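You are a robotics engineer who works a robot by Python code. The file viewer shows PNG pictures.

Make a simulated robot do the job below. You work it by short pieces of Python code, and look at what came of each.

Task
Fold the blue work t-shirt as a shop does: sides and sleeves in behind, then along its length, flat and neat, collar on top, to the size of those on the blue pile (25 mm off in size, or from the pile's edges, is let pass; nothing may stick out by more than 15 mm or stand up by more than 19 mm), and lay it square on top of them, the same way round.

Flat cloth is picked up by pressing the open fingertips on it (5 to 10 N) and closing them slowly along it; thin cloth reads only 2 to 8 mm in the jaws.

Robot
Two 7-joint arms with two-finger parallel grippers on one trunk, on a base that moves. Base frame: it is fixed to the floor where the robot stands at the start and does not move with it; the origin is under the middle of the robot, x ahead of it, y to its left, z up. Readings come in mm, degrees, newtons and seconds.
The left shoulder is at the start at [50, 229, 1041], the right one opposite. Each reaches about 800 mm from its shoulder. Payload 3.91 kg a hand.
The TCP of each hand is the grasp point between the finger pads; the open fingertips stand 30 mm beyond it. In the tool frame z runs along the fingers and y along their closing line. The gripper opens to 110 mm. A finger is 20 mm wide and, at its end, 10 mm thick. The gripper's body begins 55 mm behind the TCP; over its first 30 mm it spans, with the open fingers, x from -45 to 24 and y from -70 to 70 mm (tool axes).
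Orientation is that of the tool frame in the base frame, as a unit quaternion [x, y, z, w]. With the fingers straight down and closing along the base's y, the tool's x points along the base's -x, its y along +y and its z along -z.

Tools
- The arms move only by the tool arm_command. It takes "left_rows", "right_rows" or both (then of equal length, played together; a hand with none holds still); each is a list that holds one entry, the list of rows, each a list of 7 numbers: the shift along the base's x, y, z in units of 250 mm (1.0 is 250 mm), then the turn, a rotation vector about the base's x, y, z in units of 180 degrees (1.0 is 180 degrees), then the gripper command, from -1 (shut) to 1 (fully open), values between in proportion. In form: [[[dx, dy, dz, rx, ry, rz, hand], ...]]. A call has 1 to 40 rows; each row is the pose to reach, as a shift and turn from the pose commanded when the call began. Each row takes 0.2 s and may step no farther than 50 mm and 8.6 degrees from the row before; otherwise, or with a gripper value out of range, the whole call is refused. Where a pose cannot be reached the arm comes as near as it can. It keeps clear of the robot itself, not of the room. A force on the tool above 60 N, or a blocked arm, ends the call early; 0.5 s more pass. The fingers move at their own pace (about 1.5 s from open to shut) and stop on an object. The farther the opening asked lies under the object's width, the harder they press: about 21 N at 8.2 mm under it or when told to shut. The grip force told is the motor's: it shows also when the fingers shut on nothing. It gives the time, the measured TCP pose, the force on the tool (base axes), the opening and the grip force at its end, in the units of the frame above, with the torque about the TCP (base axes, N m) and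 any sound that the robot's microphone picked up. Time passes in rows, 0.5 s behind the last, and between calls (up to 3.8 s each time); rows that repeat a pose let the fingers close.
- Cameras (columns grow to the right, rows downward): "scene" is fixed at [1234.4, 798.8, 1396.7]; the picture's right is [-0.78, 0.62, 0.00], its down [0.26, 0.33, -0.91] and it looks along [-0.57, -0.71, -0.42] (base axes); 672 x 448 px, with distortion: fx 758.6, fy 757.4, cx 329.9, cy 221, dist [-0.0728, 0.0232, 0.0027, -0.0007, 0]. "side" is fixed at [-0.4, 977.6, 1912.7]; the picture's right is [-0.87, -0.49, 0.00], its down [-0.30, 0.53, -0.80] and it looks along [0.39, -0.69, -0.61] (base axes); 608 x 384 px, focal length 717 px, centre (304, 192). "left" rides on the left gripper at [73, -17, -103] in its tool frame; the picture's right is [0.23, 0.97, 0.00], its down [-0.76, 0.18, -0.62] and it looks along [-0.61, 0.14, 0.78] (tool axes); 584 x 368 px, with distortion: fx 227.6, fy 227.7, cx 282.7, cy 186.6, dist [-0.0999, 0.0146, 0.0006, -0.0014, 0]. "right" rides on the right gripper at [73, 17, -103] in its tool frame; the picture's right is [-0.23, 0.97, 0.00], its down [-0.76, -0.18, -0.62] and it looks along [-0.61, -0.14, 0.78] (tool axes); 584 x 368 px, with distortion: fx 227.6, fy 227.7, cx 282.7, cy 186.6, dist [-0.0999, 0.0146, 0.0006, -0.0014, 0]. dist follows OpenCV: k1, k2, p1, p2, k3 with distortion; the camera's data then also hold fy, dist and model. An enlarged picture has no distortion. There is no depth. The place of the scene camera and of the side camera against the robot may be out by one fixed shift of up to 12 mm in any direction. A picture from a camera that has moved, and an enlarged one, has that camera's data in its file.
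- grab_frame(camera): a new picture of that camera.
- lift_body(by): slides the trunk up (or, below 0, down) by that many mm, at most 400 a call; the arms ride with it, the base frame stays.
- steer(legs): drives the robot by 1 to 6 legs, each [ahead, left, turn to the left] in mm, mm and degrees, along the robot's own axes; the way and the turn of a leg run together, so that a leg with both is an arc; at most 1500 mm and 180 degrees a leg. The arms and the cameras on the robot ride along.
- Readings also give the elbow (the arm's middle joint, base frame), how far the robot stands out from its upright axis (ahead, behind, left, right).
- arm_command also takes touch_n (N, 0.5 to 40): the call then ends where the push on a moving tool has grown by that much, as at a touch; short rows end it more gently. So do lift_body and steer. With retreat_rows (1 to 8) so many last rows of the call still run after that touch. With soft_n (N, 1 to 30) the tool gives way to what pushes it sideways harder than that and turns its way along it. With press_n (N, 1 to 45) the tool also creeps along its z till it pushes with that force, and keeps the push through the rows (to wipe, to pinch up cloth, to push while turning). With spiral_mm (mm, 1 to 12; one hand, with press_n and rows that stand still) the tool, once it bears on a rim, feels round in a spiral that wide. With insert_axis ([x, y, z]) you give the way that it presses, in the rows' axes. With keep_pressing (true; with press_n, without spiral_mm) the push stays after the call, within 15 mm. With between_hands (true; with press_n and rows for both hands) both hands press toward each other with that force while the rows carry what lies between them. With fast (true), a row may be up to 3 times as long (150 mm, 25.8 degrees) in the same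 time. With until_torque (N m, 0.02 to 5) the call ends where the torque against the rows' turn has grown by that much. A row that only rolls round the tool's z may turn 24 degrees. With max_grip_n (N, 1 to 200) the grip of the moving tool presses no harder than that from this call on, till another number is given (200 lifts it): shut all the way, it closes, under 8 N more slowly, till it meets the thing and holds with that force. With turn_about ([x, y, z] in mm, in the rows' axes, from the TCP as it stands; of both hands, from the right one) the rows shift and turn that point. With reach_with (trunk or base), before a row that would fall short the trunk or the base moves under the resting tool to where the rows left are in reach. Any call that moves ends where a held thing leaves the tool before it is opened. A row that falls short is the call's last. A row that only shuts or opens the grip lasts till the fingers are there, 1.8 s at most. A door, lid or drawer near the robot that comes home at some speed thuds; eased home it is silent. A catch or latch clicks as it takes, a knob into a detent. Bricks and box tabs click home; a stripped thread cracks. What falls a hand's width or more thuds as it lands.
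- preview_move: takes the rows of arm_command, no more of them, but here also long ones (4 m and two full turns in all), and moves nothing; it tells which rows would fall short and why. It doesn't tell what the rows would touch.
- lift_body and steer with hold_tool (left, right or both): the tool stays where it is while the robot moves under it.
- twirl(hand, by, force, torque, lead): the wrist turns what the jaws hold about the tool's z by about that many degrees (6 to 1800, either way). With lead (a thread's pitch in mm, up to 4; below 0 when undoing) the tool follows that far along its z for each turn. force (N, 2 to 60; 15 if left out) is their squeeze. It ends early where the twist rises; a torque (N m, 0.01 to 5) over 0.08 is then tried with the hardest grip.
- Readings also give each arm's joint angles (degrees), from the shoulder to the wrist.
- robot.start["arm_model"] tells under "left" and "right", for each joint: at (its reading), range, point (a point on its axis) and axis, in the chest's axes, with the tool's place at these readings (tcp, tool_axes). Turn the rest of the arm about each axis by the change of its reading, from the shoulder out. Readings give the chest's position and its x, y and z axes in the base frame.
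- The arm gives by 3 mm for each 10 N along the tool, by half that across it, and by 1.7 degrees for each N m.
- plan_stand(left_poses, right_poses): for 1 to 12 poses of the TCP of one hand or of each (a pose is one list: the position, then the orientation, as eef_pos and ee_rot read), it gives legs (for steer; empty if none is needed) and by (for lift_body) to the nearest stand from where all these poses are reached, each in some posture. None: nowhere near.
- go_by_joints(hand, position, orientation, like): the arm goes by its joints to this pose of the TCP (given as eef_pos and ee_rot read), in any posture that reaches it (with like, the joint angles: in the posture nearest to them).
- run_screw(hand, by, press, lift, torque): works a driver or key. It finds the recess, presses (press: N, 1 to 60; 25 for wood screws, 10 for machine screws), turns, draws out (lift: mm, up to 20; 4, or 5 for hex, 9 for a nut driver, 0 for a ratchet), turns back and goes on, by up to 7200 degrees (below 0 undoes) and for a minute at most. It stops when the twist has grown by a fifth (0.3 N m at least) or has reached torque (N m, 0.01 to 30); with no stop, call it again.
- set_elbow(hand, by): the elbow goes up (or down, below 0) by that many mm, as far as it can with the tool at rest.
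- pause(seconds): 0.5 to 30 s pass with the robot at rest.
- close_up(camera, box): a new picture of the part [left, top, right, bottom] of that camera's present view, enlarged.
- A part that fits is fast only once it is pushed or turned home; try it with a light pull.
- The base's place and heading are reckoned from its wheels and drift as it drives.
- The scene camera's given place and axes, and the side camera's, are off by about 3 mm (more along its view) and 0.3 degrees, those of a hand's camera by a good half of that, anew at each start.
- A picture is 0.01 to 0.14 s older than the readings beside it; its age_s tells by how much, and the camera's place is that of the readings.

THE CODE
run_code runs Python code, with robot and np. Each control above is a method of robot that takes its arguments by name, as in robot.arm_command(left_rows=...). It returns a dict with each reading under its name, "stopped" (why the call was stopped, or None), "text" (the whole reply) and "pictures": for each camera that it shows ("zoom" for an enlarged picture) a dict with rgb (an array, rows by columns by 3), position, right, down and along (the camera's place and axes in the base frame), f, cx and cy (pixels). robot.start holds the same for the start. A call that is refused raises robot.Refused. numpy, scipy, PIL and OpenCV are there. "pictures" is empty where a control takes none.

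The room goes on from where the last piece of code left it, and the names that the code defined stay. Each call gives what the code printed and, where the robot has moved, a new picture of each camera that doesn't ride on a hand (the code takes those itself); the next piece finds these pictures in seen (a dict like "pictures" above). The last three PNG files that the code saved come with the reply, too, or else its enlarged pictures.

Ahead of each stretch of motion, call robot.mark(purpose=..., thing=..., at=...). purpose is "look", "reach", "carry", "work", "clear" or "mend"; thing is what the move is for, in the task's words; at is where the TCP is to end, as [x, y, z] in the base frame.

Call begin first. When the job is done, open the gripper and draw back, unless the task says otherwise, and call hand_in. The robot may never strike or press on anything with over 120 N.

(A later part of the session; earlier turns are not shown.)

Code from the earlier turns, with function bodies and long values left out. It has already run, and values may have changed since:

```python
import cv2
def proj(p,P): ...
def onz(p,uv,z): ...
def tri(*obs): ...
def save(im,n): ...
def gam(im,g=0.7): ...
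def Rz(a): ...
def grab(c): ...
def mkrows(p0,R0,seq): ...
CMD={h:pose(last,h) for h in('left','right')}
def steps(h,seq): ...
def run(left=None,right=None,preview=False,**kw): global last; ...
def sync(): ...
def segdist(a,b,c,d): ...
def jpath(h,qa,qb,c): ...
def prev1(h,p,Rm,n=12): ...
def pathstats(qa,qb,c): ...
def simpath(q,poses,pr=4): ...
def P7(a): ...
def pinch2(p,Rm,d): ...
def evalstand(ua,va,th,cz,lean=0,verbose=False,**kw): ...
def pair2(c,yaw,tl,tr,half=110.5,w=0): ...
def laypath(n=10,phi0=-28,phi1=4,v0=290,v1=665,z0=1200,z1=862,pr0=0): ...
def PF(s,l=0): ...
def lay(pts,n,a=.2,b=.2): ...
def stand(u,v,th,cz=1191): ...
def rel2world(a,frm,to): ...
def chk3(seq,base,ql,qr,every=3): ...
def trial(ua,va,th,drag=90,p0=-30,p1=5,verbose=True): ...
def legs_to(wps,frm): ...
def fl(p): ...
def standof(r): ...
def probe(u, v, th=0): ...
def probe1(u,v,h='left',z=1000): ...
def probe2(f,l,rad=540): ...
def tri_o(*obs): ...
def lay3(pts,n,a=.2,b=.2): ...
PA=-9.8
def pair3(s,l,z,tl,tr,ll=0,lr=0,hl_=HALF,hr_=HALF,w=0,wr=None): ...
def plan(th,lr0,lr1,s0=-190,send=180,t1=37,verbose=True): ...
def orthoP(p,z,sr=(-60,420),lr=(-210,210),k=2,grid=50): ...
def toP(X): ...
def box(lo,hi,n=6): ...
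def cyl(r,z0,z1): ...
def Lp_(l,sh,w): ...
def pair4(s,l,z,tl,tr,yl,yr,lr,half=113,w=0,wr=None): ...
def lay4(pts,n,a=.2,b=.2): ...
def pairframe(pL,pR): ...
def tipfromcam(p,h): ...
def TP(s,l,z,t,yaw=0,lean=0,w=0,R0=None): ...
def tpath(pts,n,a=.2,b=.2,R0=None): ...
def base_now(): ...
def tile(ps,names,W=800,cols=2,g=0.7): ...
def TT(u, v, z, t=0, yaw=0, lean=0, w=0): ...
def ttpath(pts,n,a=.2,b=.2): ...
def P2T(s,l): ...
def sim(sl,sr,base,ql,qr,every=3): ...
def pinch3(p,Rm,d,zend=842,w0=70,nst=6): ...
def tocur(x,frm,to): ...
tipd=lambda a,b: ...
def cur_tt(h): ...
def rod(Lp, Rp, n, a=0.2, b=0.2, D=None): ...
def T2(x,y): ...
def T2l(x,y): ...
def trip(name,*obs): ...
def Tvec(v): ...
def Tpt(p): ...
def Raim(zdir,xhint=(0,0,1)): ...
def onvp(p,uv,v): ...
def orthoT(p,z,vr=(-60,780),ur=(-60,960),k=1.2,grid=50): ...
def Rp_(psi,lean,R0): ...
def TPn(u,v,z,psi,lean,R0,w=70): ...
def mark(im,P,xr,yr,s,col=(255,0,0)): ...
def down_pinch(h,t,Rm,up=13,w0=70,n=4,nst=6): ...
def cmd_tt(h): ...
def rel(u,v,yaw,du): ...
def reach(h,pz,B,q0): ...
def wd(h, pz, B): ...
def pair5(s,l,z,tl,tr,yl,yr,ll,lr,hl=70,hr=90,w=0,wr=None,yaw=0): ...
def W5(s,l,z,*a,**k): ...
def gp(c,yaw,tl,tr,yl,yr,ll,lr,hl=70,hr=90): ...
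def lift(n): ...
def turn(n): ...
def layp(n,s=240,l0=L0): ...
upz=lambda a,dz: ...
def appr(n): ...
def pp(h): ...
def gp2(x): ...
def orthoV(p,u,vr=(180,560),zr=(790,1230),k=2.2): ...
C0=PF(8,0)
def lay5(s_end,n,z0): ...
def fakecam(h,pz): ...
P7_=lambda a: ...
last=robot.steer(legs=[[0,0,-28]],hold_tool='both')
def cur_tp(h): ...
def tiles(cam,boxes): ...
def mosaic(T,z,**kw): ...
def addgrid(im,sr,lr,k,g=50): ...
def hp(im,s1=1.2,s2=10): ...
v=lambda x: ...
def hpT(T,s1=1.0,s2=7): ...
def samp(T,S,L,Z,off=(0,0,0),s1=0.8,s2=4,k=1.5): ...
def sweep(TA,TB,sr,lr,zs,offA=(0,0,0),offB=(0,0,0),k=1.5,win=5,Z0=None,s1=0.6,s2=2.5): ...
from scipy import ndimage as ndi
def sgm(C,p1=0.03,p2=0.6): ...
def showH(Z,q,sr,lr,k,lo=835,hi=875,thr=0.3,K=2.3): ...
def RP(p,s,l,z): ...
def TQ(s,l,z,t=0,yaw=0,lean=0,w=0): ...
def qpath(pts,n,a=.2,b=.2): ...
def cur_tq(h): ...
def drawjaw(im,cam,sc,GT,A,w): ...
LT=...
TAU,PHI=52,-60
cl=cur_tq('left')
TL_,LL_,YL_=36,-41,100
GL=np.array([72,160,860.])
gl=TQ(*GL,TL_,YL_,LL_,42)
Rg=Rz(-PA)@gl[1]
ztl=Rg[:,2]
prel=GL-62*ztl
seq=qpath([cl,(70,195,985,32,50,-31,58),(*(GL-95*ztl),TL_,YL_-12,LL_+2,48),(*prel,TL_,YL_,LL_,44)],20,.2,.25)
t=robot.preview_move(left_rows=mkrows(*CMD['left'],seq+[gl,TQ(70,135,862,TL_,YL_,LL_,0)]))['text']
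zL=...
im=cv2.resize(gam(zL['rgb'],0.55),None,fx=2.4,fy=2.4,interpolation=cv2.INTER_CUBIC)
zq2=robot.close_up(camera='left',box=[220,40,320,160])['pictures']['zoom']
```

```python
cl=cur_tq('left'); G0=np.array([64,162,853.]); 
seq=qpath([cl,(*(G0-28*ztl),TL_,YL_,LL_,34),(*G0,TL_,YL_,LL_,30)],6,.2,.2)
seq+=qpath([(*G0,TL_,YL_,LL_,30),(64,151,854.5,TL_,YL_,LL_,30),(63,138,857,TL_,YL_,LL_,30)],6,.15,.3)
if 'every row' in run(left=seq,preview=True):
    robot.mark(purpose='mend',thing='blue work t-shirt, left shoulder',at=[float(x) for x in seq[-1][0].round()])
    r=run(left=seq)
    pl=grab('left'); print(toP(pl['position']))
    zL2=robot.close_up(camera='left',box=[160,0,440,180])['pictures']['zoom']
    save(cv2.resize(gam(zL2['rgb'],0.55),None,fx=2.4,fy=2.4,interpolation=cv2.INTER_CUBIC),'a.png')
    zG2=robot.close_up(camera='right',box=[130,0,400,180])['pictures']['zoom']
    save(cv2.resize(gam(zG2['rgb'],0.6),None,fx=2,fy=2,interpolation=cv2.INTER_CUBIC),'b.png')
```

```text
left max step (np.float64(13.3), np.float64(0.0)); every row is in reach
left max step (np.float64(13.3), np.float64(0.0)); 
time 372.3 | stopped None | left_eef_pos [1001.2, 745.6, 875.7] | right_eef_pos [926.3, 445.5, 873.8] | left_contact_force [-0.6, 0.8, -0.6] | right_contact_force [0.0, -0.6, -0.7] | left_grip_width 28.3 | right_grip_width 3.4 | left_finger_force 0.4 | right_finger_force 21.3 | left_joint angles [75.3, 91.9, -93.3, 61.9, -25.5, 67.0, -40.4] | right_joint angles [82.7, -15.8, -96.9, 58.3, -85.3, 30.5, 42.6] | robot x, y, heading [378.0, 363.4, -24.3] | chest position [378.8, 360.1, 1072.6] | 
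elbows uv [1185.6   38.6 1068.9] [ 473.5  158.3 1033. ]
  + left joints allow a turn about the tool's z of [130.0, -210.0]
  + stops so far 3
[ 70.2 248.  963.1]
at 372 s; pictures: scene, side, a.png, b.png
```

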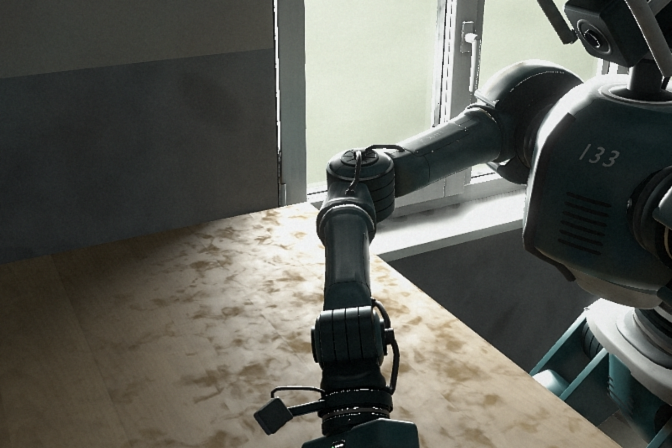

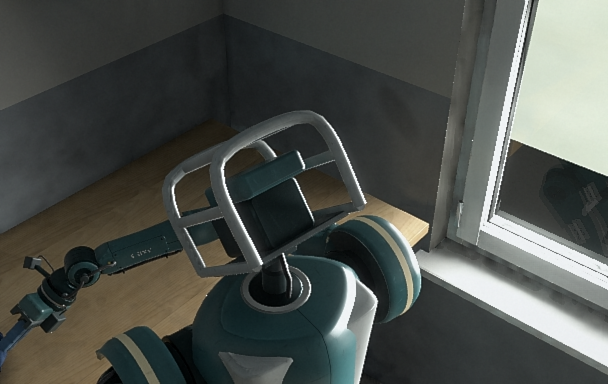

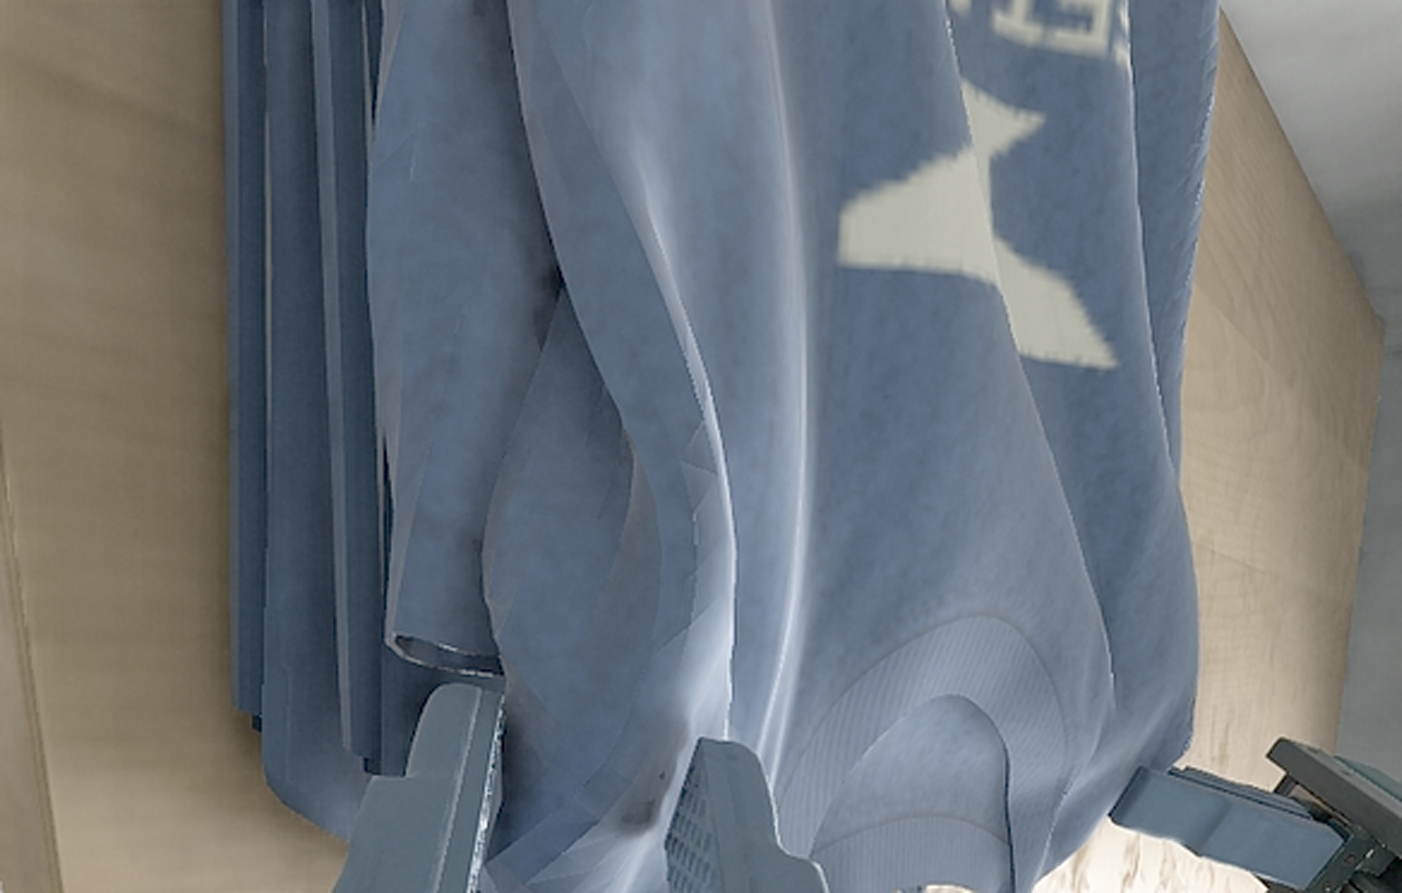

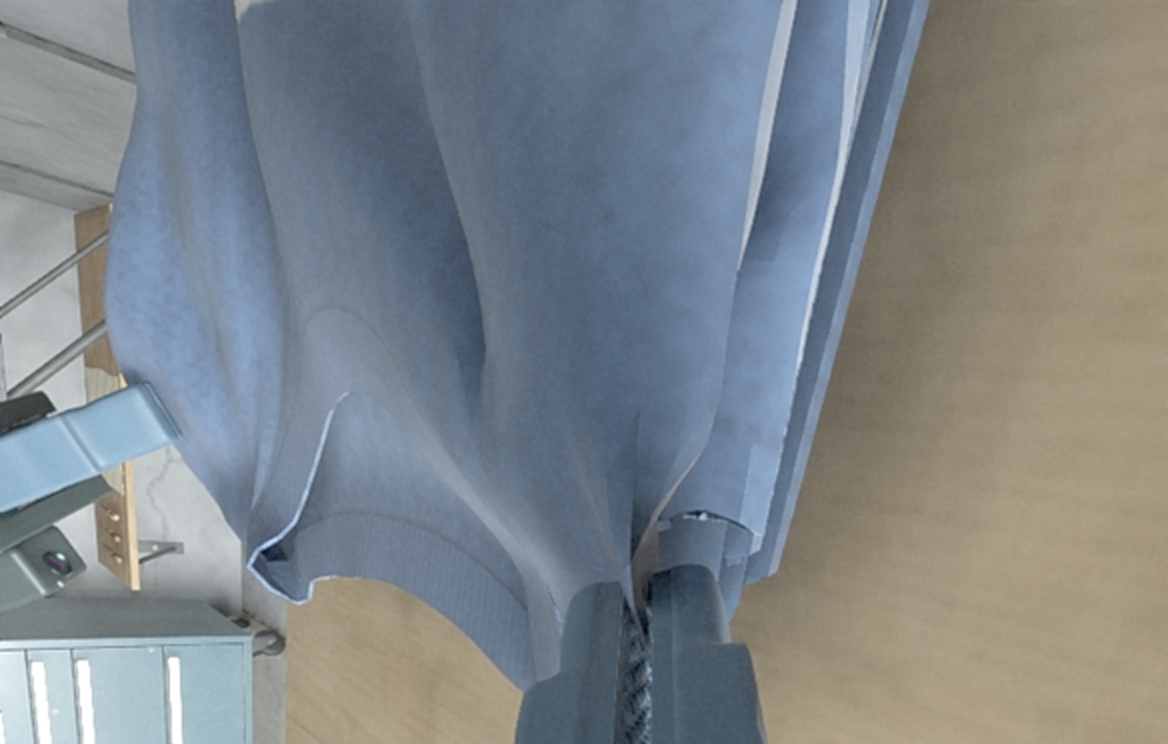

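```python
cl=cur_tq('left')
seq=qpath([cl,(58,152,872,TL_,YL_,LL_,32),(*prel,TL_,YL_,LL_,44)],7,.25,.3)
robot.mark(purpose='clear',thing='blue work t-shirt, left shoulder',at=[float(x) for x in seq[-1][0].round()])
r=run(left=seq)
zL3=robot.close_up(camera='left',box=[140,0,420,180])['pictures']['zoom']
save(cv2.resize(gam(zL3['rgb'],0.55),None,fx=2.4,fy=2.4,interpolation=cv2.INTER_CUBIC),'a.png')
zG3=robot.close_up(camera='right',box=[130,0,400,180])['pictures']['zoom']
save(cv2.resize(gam(zG3['rgb'],0.6),None,fx=2,fy=2,interpolation=cv2.INTER_CUBIC),'b.png')
```

```text
left max step (np.float64(15.5), np.float64(0.0)); 
time 374.2 | stopped None | left_eef_pos [993.8, 810.5, 917.1] | right_eef_pos [926.2, 445.6, 873.9] | left_contact_force [-0.4, 0.3, -0.5] | right_contact_force [-0.2, -0.6, -0.8] | left_grip_width 42.6 | right_grip_width 3.4 | left_finger_force 0.1 | right_finger_force 20.8 | left_joint angles [77.4, 90.8, -88.1, 46.5, -29.5, 82.3, -41.7] | right_joint angles [82.7, -15.8, -96.9, 58.3, -85.3, 30.5, 42.6] | robot x, y, heading [378.0, 363.5, -24.3] | chest position [378.8, 360.1, 1072.6] | 
elbows uv [1184.    44.9 1069.9] [ 473.5  158.3 1033. ]
  + left joints allow a turn about the tool's z of [130.0, -210.0]
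  + stops so far 3
at 374 s; pictures: scene, side, a.png, b.png
```

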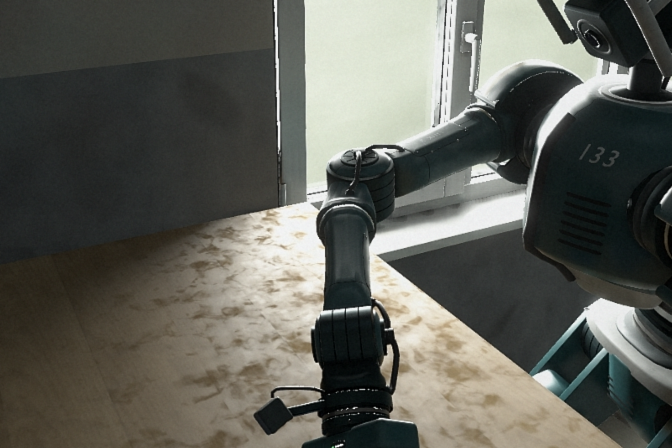

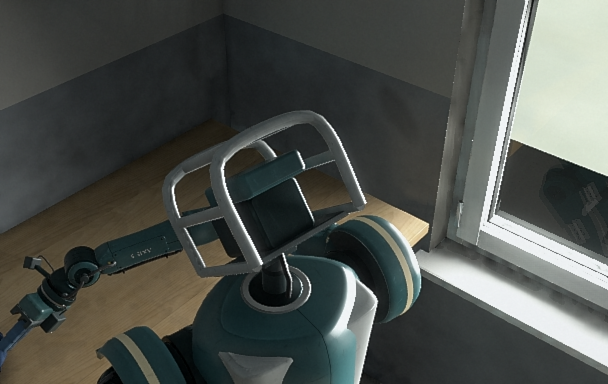

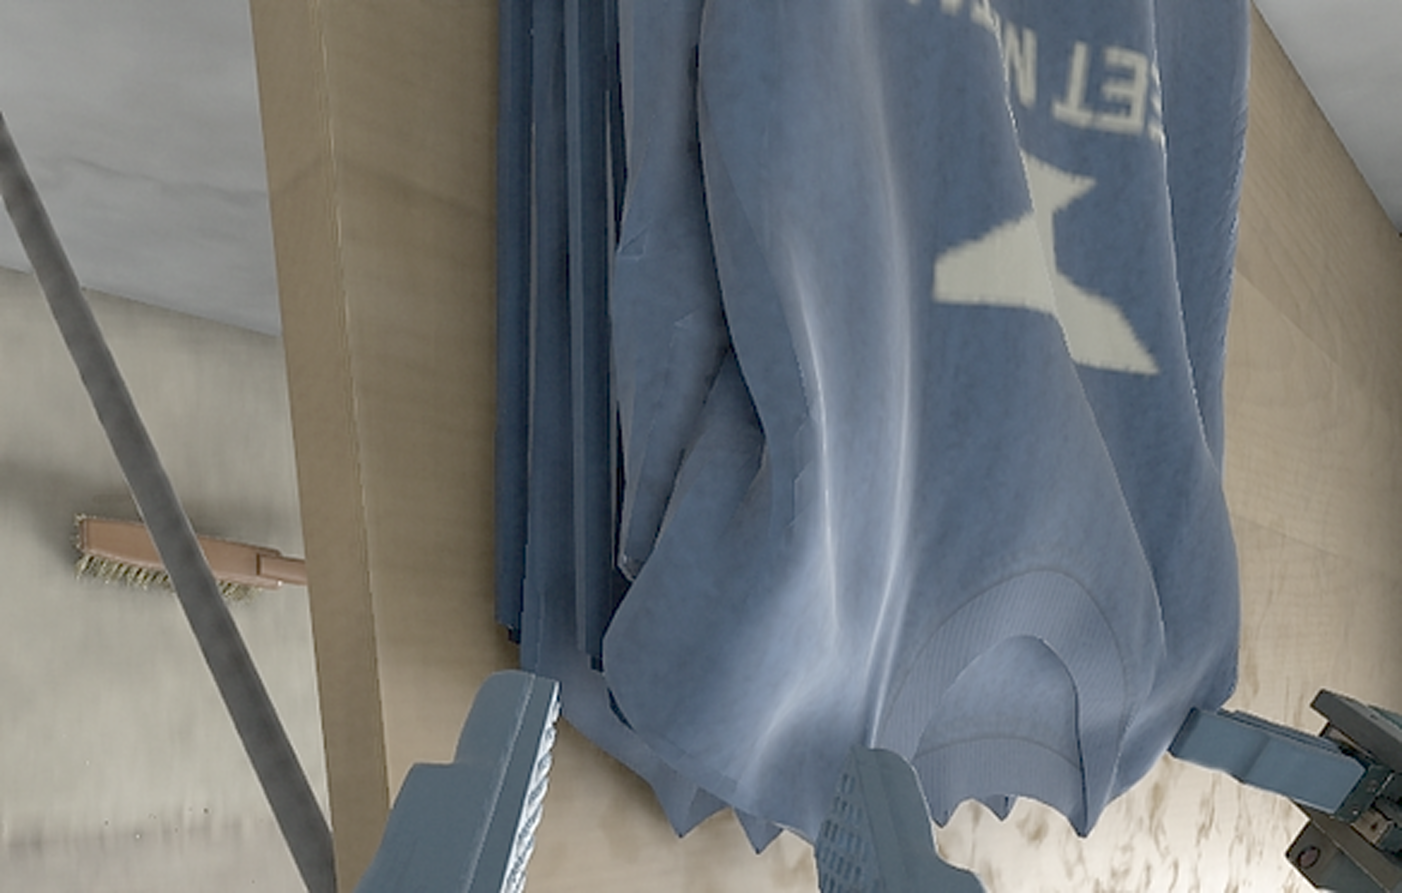

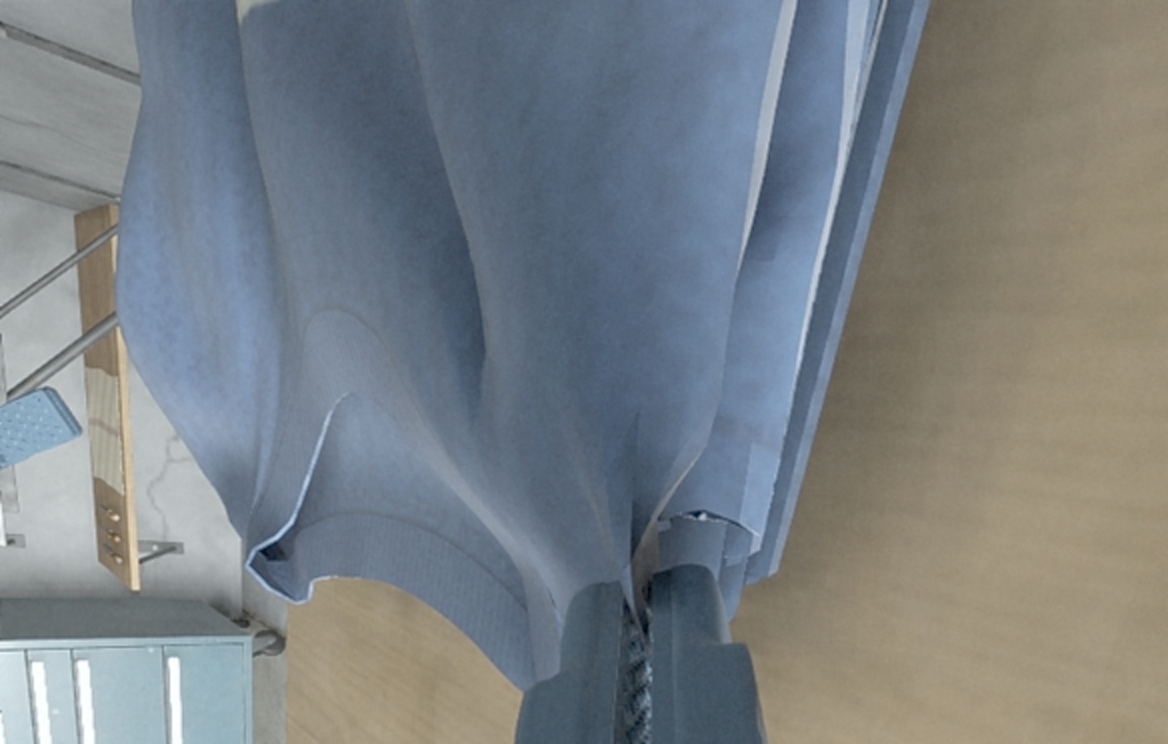

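```python
cr=cur_tq('right'); cl=cur_tq('left'); ztr=(Rz(-PA)@CMD['right'][1])[:,2]; print(np.round(cr,1))
P0_=np.array(cr[:3])+[0,3,0]
sr=[TQ(*(P0_+[0,-1.5,0]),*cr[3:6],0),TQ(*P0_,*cr[3:6],16),TQ(*P0_,*cr[3:6],30),TQ(*P0_,*cr[3:6],34)]
sr+=qpath([(*P0_,*cr[3:6],34),(*(P0_-45*ztr),cr[3],cr[4]-4,cr[5]-1,42),(20,-195,975,28,50,35,58),(45,-205,1085,26,4,24,70)],19,.2,.2)
sl=qpath([cl,(55,195,1000,32,58,-37,58),(95,135,1150,26,2,-30,70)],23,.2,.25)
print(steps('left',sl),steps('right',sr))
q=fakecam('left',sl[-1]); print(toP(q['position']),proj(q,np.array([np.r_[PF(s,l),855] for s,l in[(0,-130),(50,170),(350,-140),(370,140),(175,-140)]])))
if 'every row' in run(sl,sr,preview=True) and max(steps('left',sl)[1],steps('right',sr)[1])<8.6:
    robot.mark(purpose='clear',thing='blue work t-shirt',at=[float(x) for x in sr[-1][0].round()])
    r=run(sl,sr)
    pl=grab('left'); pr=grab('right')
    zr=robot.close_up(camera='right',box=[140,0,460,200])['pictures']['zoom']
    zl=robot.close_up(camera='left',box=[190,0,490,200])['pictures']['zoom']
    save(cv2.resize(gam(zr['rgb'],0.6),None,fx=2.2,fy=2.2,interpolation=cv2.INTER_CUBIC),'a.png')
    save(cv2.resize(gam(zl['rgb'],0.6),None,fx=2.2,fy=2.2,interpolation=cv2.INTER_CUBIC),'b.png')
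```

```text
[  36.6 -128.5  856.    28.    90.    46.     0. ]
(np.float64(15.9), np.float64(5.9)) (np.float64(18.0), np.float64(7.7))
[  46.2  138.8 1294.6] [[416.5  33.7]
 [348.1 189.5]
 [244.3  17.1]
 [209.7 140.2]
 [322.6  19.8]]
left max step (np.float64(15.9), np.float64(5.9)); right max step (np.float64(18.0), np.float64(7.7)); every row is in reach
left max step (np.float64(15.9), np.float64(5.9)); right max step (np.float64(18.0), np.float64(7.7)); 
time 379.3 | stopped None | left_eef_pos [1033.6, 731.9, 1174.4] | right_eef_pos [920.4, 378.5, 1109.0] | left_contact_force [-0.5, 0.6, -0.3] | right_contact_force [-0.5, -0.4, -0.9] | left_grip_width 70.7 | right_grip_width 70.1 | left_finger_force 0.1 | right_finger_force 0.1 | left_joint angles [121.6, 63.4, -69.0, 30.3, -87.7, 112.2, -102.9] | right_joint angles [116.7, -16.4, -89.8, 50.5, -71.1, 65.9, 135.6] | robot x, y, heading [378.0, 363.5, -24.3] | chest position [378.6, 359.8, 1071.8] | 
elbows uv [1117.7  145.1 1159.1] [ 483.5  131.  1203. ]
  + left joints allow a turn about the tool's z of [70.0, -270.0]
  + right joints allow a turn about the tool's z of [40.0, -300.0]
  + stops so far 3
at 379 s; pictures: scene, side, a.png, b.png
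```

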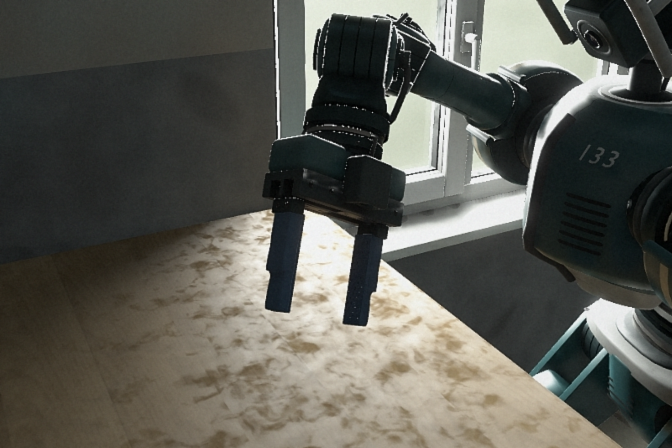

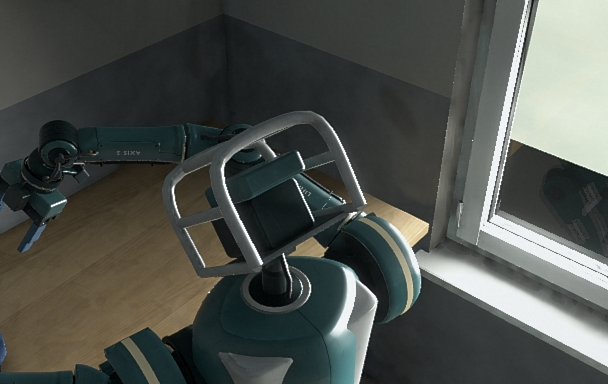

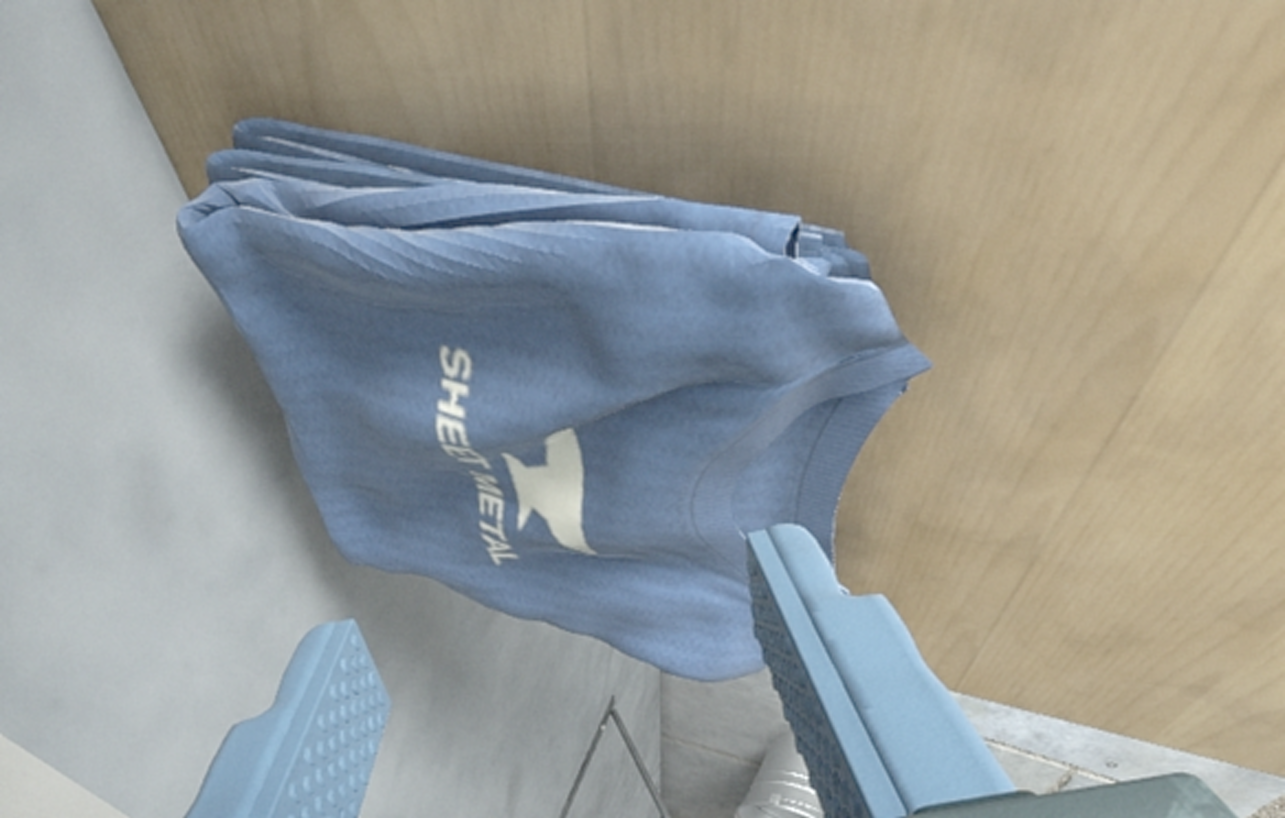

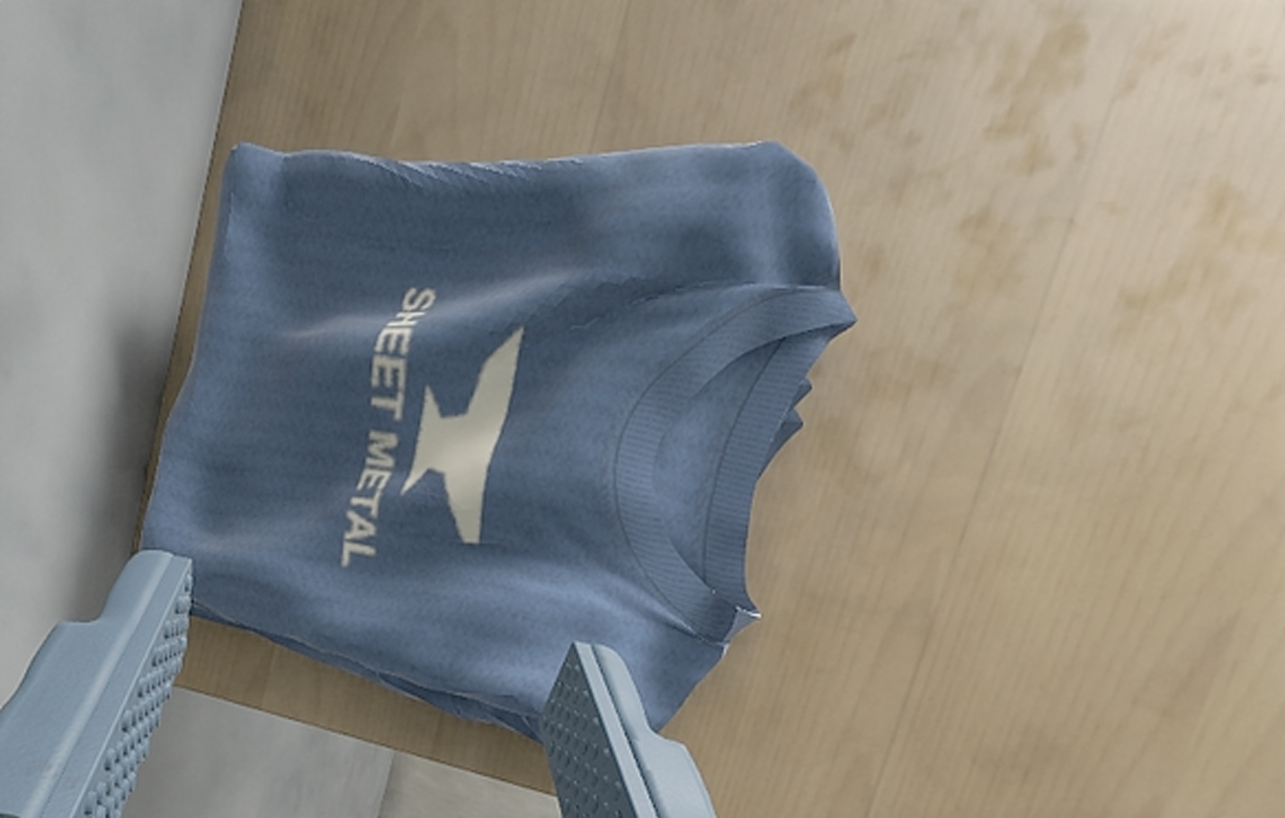

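```python
C0_1=C0.copy(); PA_1=PA
anv=PF(158.5,22); PA=PA_1-3.2; C0=anv-(Rz(PA)@np.array([151,8,0]))[:2]
def tiles2(cam,x0,y0,x1,y1,nx,ny,ov=12):
    w=(x1-x0)/nx; h=(y1-y0)/ny
    return tiles(cam,[[int(max(0,x0+i*w-ov)),int(max(0,y0+j*h-ov*.63)),int(x0+(i+1)*w+ov),int(y0+(j+1)*h+ov*.63)] for i in range(nx) for j in range(ny)])
LT=tiles2('left',215,10,410,190,2,3); RT=tiles2('right',175,20,385,175,2,3)
TA=hpT(LT); TB=hpT(RT); zs=np.arange(826,888,1.0)
for ds in(-4,-2,0,2):
    S_,L_,C=sweep(TA,TB,(20,345),(-130,130),zs[::2],offB=(ds,-3,0),k=1.0)
    print(ds,C.max(0)[C.max(0)>0].mean())
kw=dict(sr=(-40,390),lr=(-190,190),k=2.0)
save(np.concatenate([addgrid(gam(mosaic(LT,855,**kw),0.55),**kw),addgrid(gam(mosaic(RT,855,**kw),0.65),**kw)],1),'a.png')
```

```text
-4 0.37796214
-2 0.4343659
0 0.42454174
2 0.36535683
at 379 s; pictures: a.png
```

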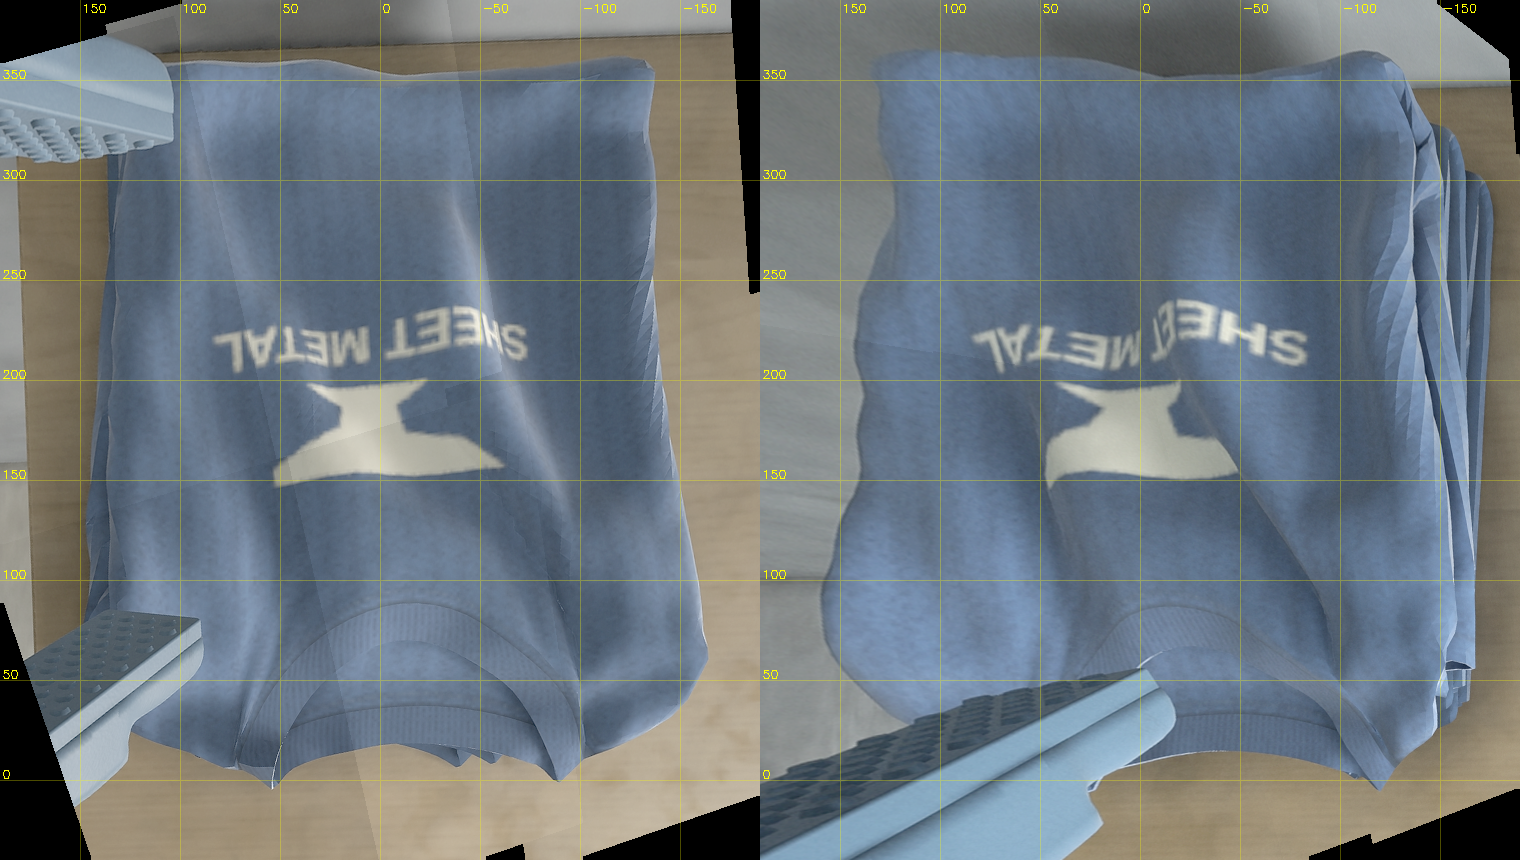

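```python
def hmap(TA,TB,sr_,lr_,offB,zs=np.arange(826,888,1.0)):
    S_,L_,C=sweep(TA,TB,sr_,lr_,zs,offB=offB,k=1.5,win=3.5)
    I=sgm(C,0.15,2.5); Z=ndi.gaussian_filter(ndi.median_filter(zs[I],7),4)
    for dz in(np.arange(-7,7.1,0.7),np.arange(-3,3.1,0.5)):
        S_,L_,C2=sweep(TA,TB,sr_,lr_,dz,offB=offB,k=1.5,win=4,Z0=Z)
        I2=sgm(C2,0.15,2.5); Z=ndi.gaussian_filter(Z+dz[I2],2.5); Q=np.take_along_axis(C2,I2[None],0)[0]
    return S_,L_,Z,Q
sr_,lr_=(-10,370),(-170,160)
S_,L_,Z2,Q=hmap(TA,TB,sr_,lr_,(-1.2,-3,0))
save(showH(Z2,Q,sr_,lr_,1.5,K=2.8),'a.png')
m=Q>0.45; print(np.percentile(Z2[m],[5,25,50,75,90,95,99,99.8]))
```

```text
[838.9 850.9 856.9 863.  866.8 869.6 876.1 882.8]
at 379 s; pictures: a.png
```

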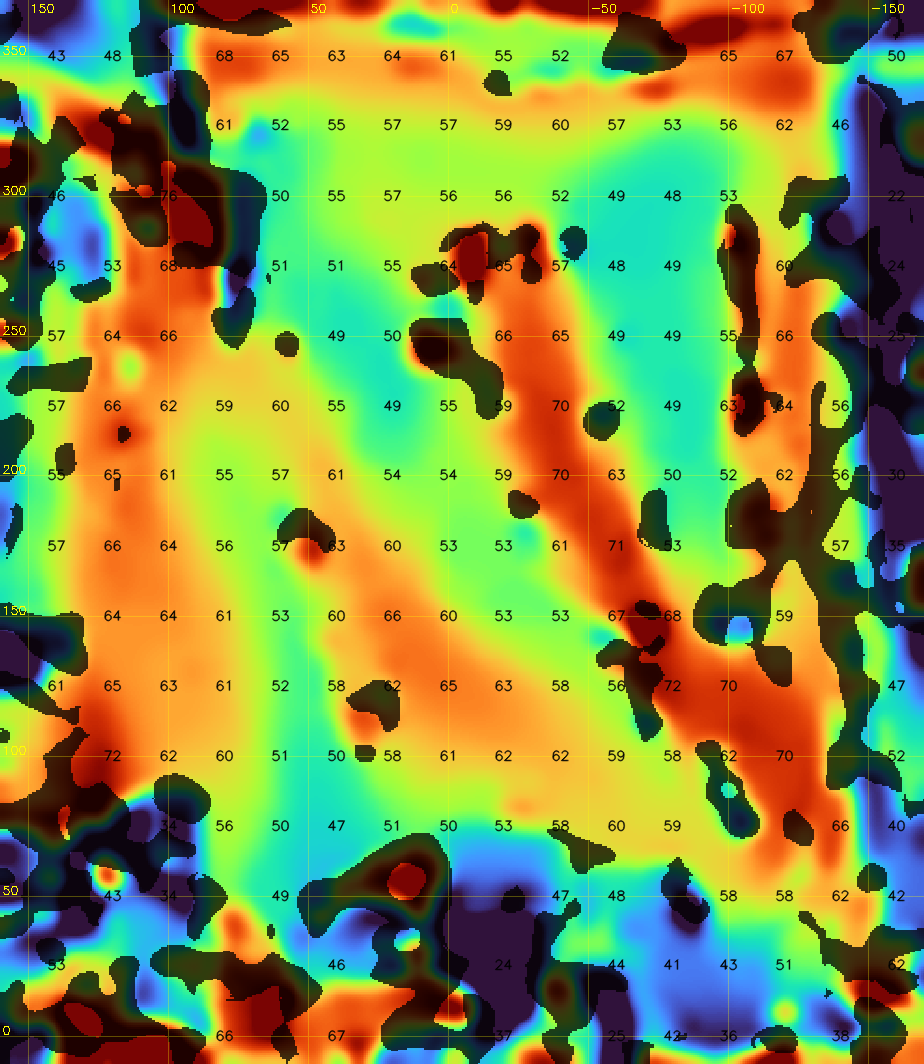

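```python
sync(); cr=cur_tq('right'); print(np.round(cr,1))
T_,LN,YR_=30,36,96
g=TQ(66,-147,855,T_,YR_,LN,30); Rg=Rz(-PA)@g[1]; zt=Rg[:,2]; print(Rg.round(2))
GT=np.array([66,-147,855.]); pre=GT+np.array([-8,-32,18])
seq=qpath([cr,(40,-222,975,29,55,31,50),(*(pre+[-6,-18,28]),T_,YR_-9,LN,34),(*pre,T_,YR_,LN,30)],19,.2,.3)
t=robot.preview_move(right_rows=mkrows(*CMD['right'],seq+[g,TQ(66,-119,859,T_,YR_,LN,30)]))['text']; print(t,steps('right',seq))
if 'every row' in t and steps('right',seq)[1]<8.6:
    robot.mark(purpose='mend',thing='blue work t-shirt, right shoulder',at=[float(x) for x in g[0].round()])
    r=run(right=seq)
    zF2=robot.close_up(camera='right',box=[200,20,400,170])['pictures']['zoom']; print(toP(zF2['position']))
    im=cv2.resize(gam(zF2['rgb'],0.6),None,fx=2.4,fy=2.4,interpolation=cv2.INTER_CUBIC)
    drawjaw(im,zF2,2.4,GT,g[1],30); save(im,'a.png')
    zl2=robot.close_up(camera='left',box=[320,0,440,76])['pictures']['zoom']
    save(cv2.resize(gam(zl2['rgb'],0.6),None,fx=2,fy=2,interpolation=cv2.INTER_CUBIC),'b.png')
```

```text
[  49.9 -225.1 1084.4   24.7    7.4   25.4   70. ]
[[ 0.8  0.4  0.4]
 [ 0.1 -0.8  0.6]
 [ 0.6 -0.5 -0.7]]
right hand would fall short: row 21 (row 21: joint 2 at its end (1 is at the shoulder); short by 26.0 mm and 0.0 degrees; no clear posture reaches the last pose from here; it does with the base 71.0 mm ahead and 71.0 to the left; it does with the tool turned by [11.0, -10.0, 1.0] degrees about the base axes; with reach_with the robot looks for a place from which the rows are in reach) (np.float64(16.2), np.float64(7.2))
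at 379 s; pictures: scene, side
```

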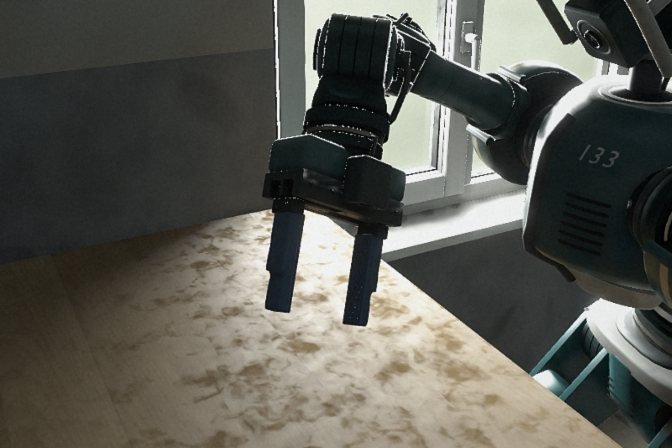

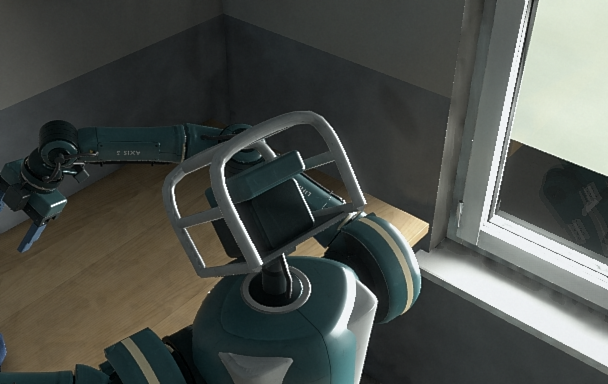

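```python
T_,LN,YR_=33,47,100
GT=np.array([66,-148,854.]); g=TQ(*GT,T_,YR_,LN,30); Rg=Rz(-PA)@g[1]; zt=Rg[:,2]; print(Rg.round(2))
pre=GT+np.array([-8,-32,18])
seq=qpath([cr,(40,-222,975,30,55,37,50),(*(pre+[-6,-18,28]),T_,YR_-11,LN-1,34),(*pre,T_,YR_,LN,30)],19,.2,.3)
t=robot.preview_move(right_rows=mkrows(*CMD['right'],seq+[g,TQ(66,-119,858,T_,YR_,LN,30)]))['text']; print(t,steps('right',seq))
if 'every row' in t and steps('right',seq)[1]<8.6:
    robot.mark(purpose='mend',thing='blue work t-shirt, right shoulder',at=[float(x) for x in g[0].round()])
    r=run(right=seq)
    zF2=robot.close_up(camera='right',box=[200,20,400,170])['pictures']['zoom']; print(toP(zF2['position']))
    im=cv2.resize(gam(zF2['rgb'],0.6),None,fx=2.4,fy=2.4,interpolation=cv2.INTER_CUBIC)
    drawjaw(im,zF2,2.4,GT,g[1],30); save(im,'a.png')
    zl2=robot.close_up(camera='left',box=[320,0,440,76])['pictures']['zoom']
    save(cv2.resize(gam(zl2['rgb'],0.6),None,fx=2,fy=2,interpolation=cv2.INTER_CUBIC),'b.png')
```

```text
[[ 0.8  0.5  0.4]
 [ 0.1 -0.7  0.7]
 [ 0.6 -0.5 -0.6]]
every row is in reach (np.float64(16.6), np.float64(7.8))
right max step (np.float64(16.6), np.float64(7.8)); 
time 383.5 | stopped None | left_eef_pos [1033.5, 732.4, 1173.9] | right_eef_pos [937.1, 411.1, 889.7] | left_contact_force [-0.5, 0.7, -0.3] | right_contact_force [-0.2, -0.8, -0.7] | left_grip_width 70.7 | right_grip_width 29.2 | left_finger_force 0.0 | right_finger_force 0.1 | left_joint angles [121.5, 63.6, -68.9, 30.5, -87.6, 112.2, -102.8] | right_joint angles [87.2, -10.4, -100.9, 64.7, -90.6, 24.6, 41.4] | robot x, y, heading [378.0, 363.5, -24.3] | chest position [378.6, 359.9, 1071.9] | 
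elbows uv [1117.7  145.1 1159.1] [ 443.6  162.  1054.2]
  + right joints allow a turn about the tool's z of [130.0, -210.0]
  + stops so far 3
[  72.6 -279.7  987. ]
[[  67. -159.  840.]
 [  82. -157.  853.]
 [  87. -164.  848.]
 [  72. -166.  835.]]
[[  50. -139.  855.]
 [  65. -137.  868.]
 [  60. -130.  873.]
 [  45. -132.  860.]]
at 384 s; pictures: scene, side, a.png, b.png
```

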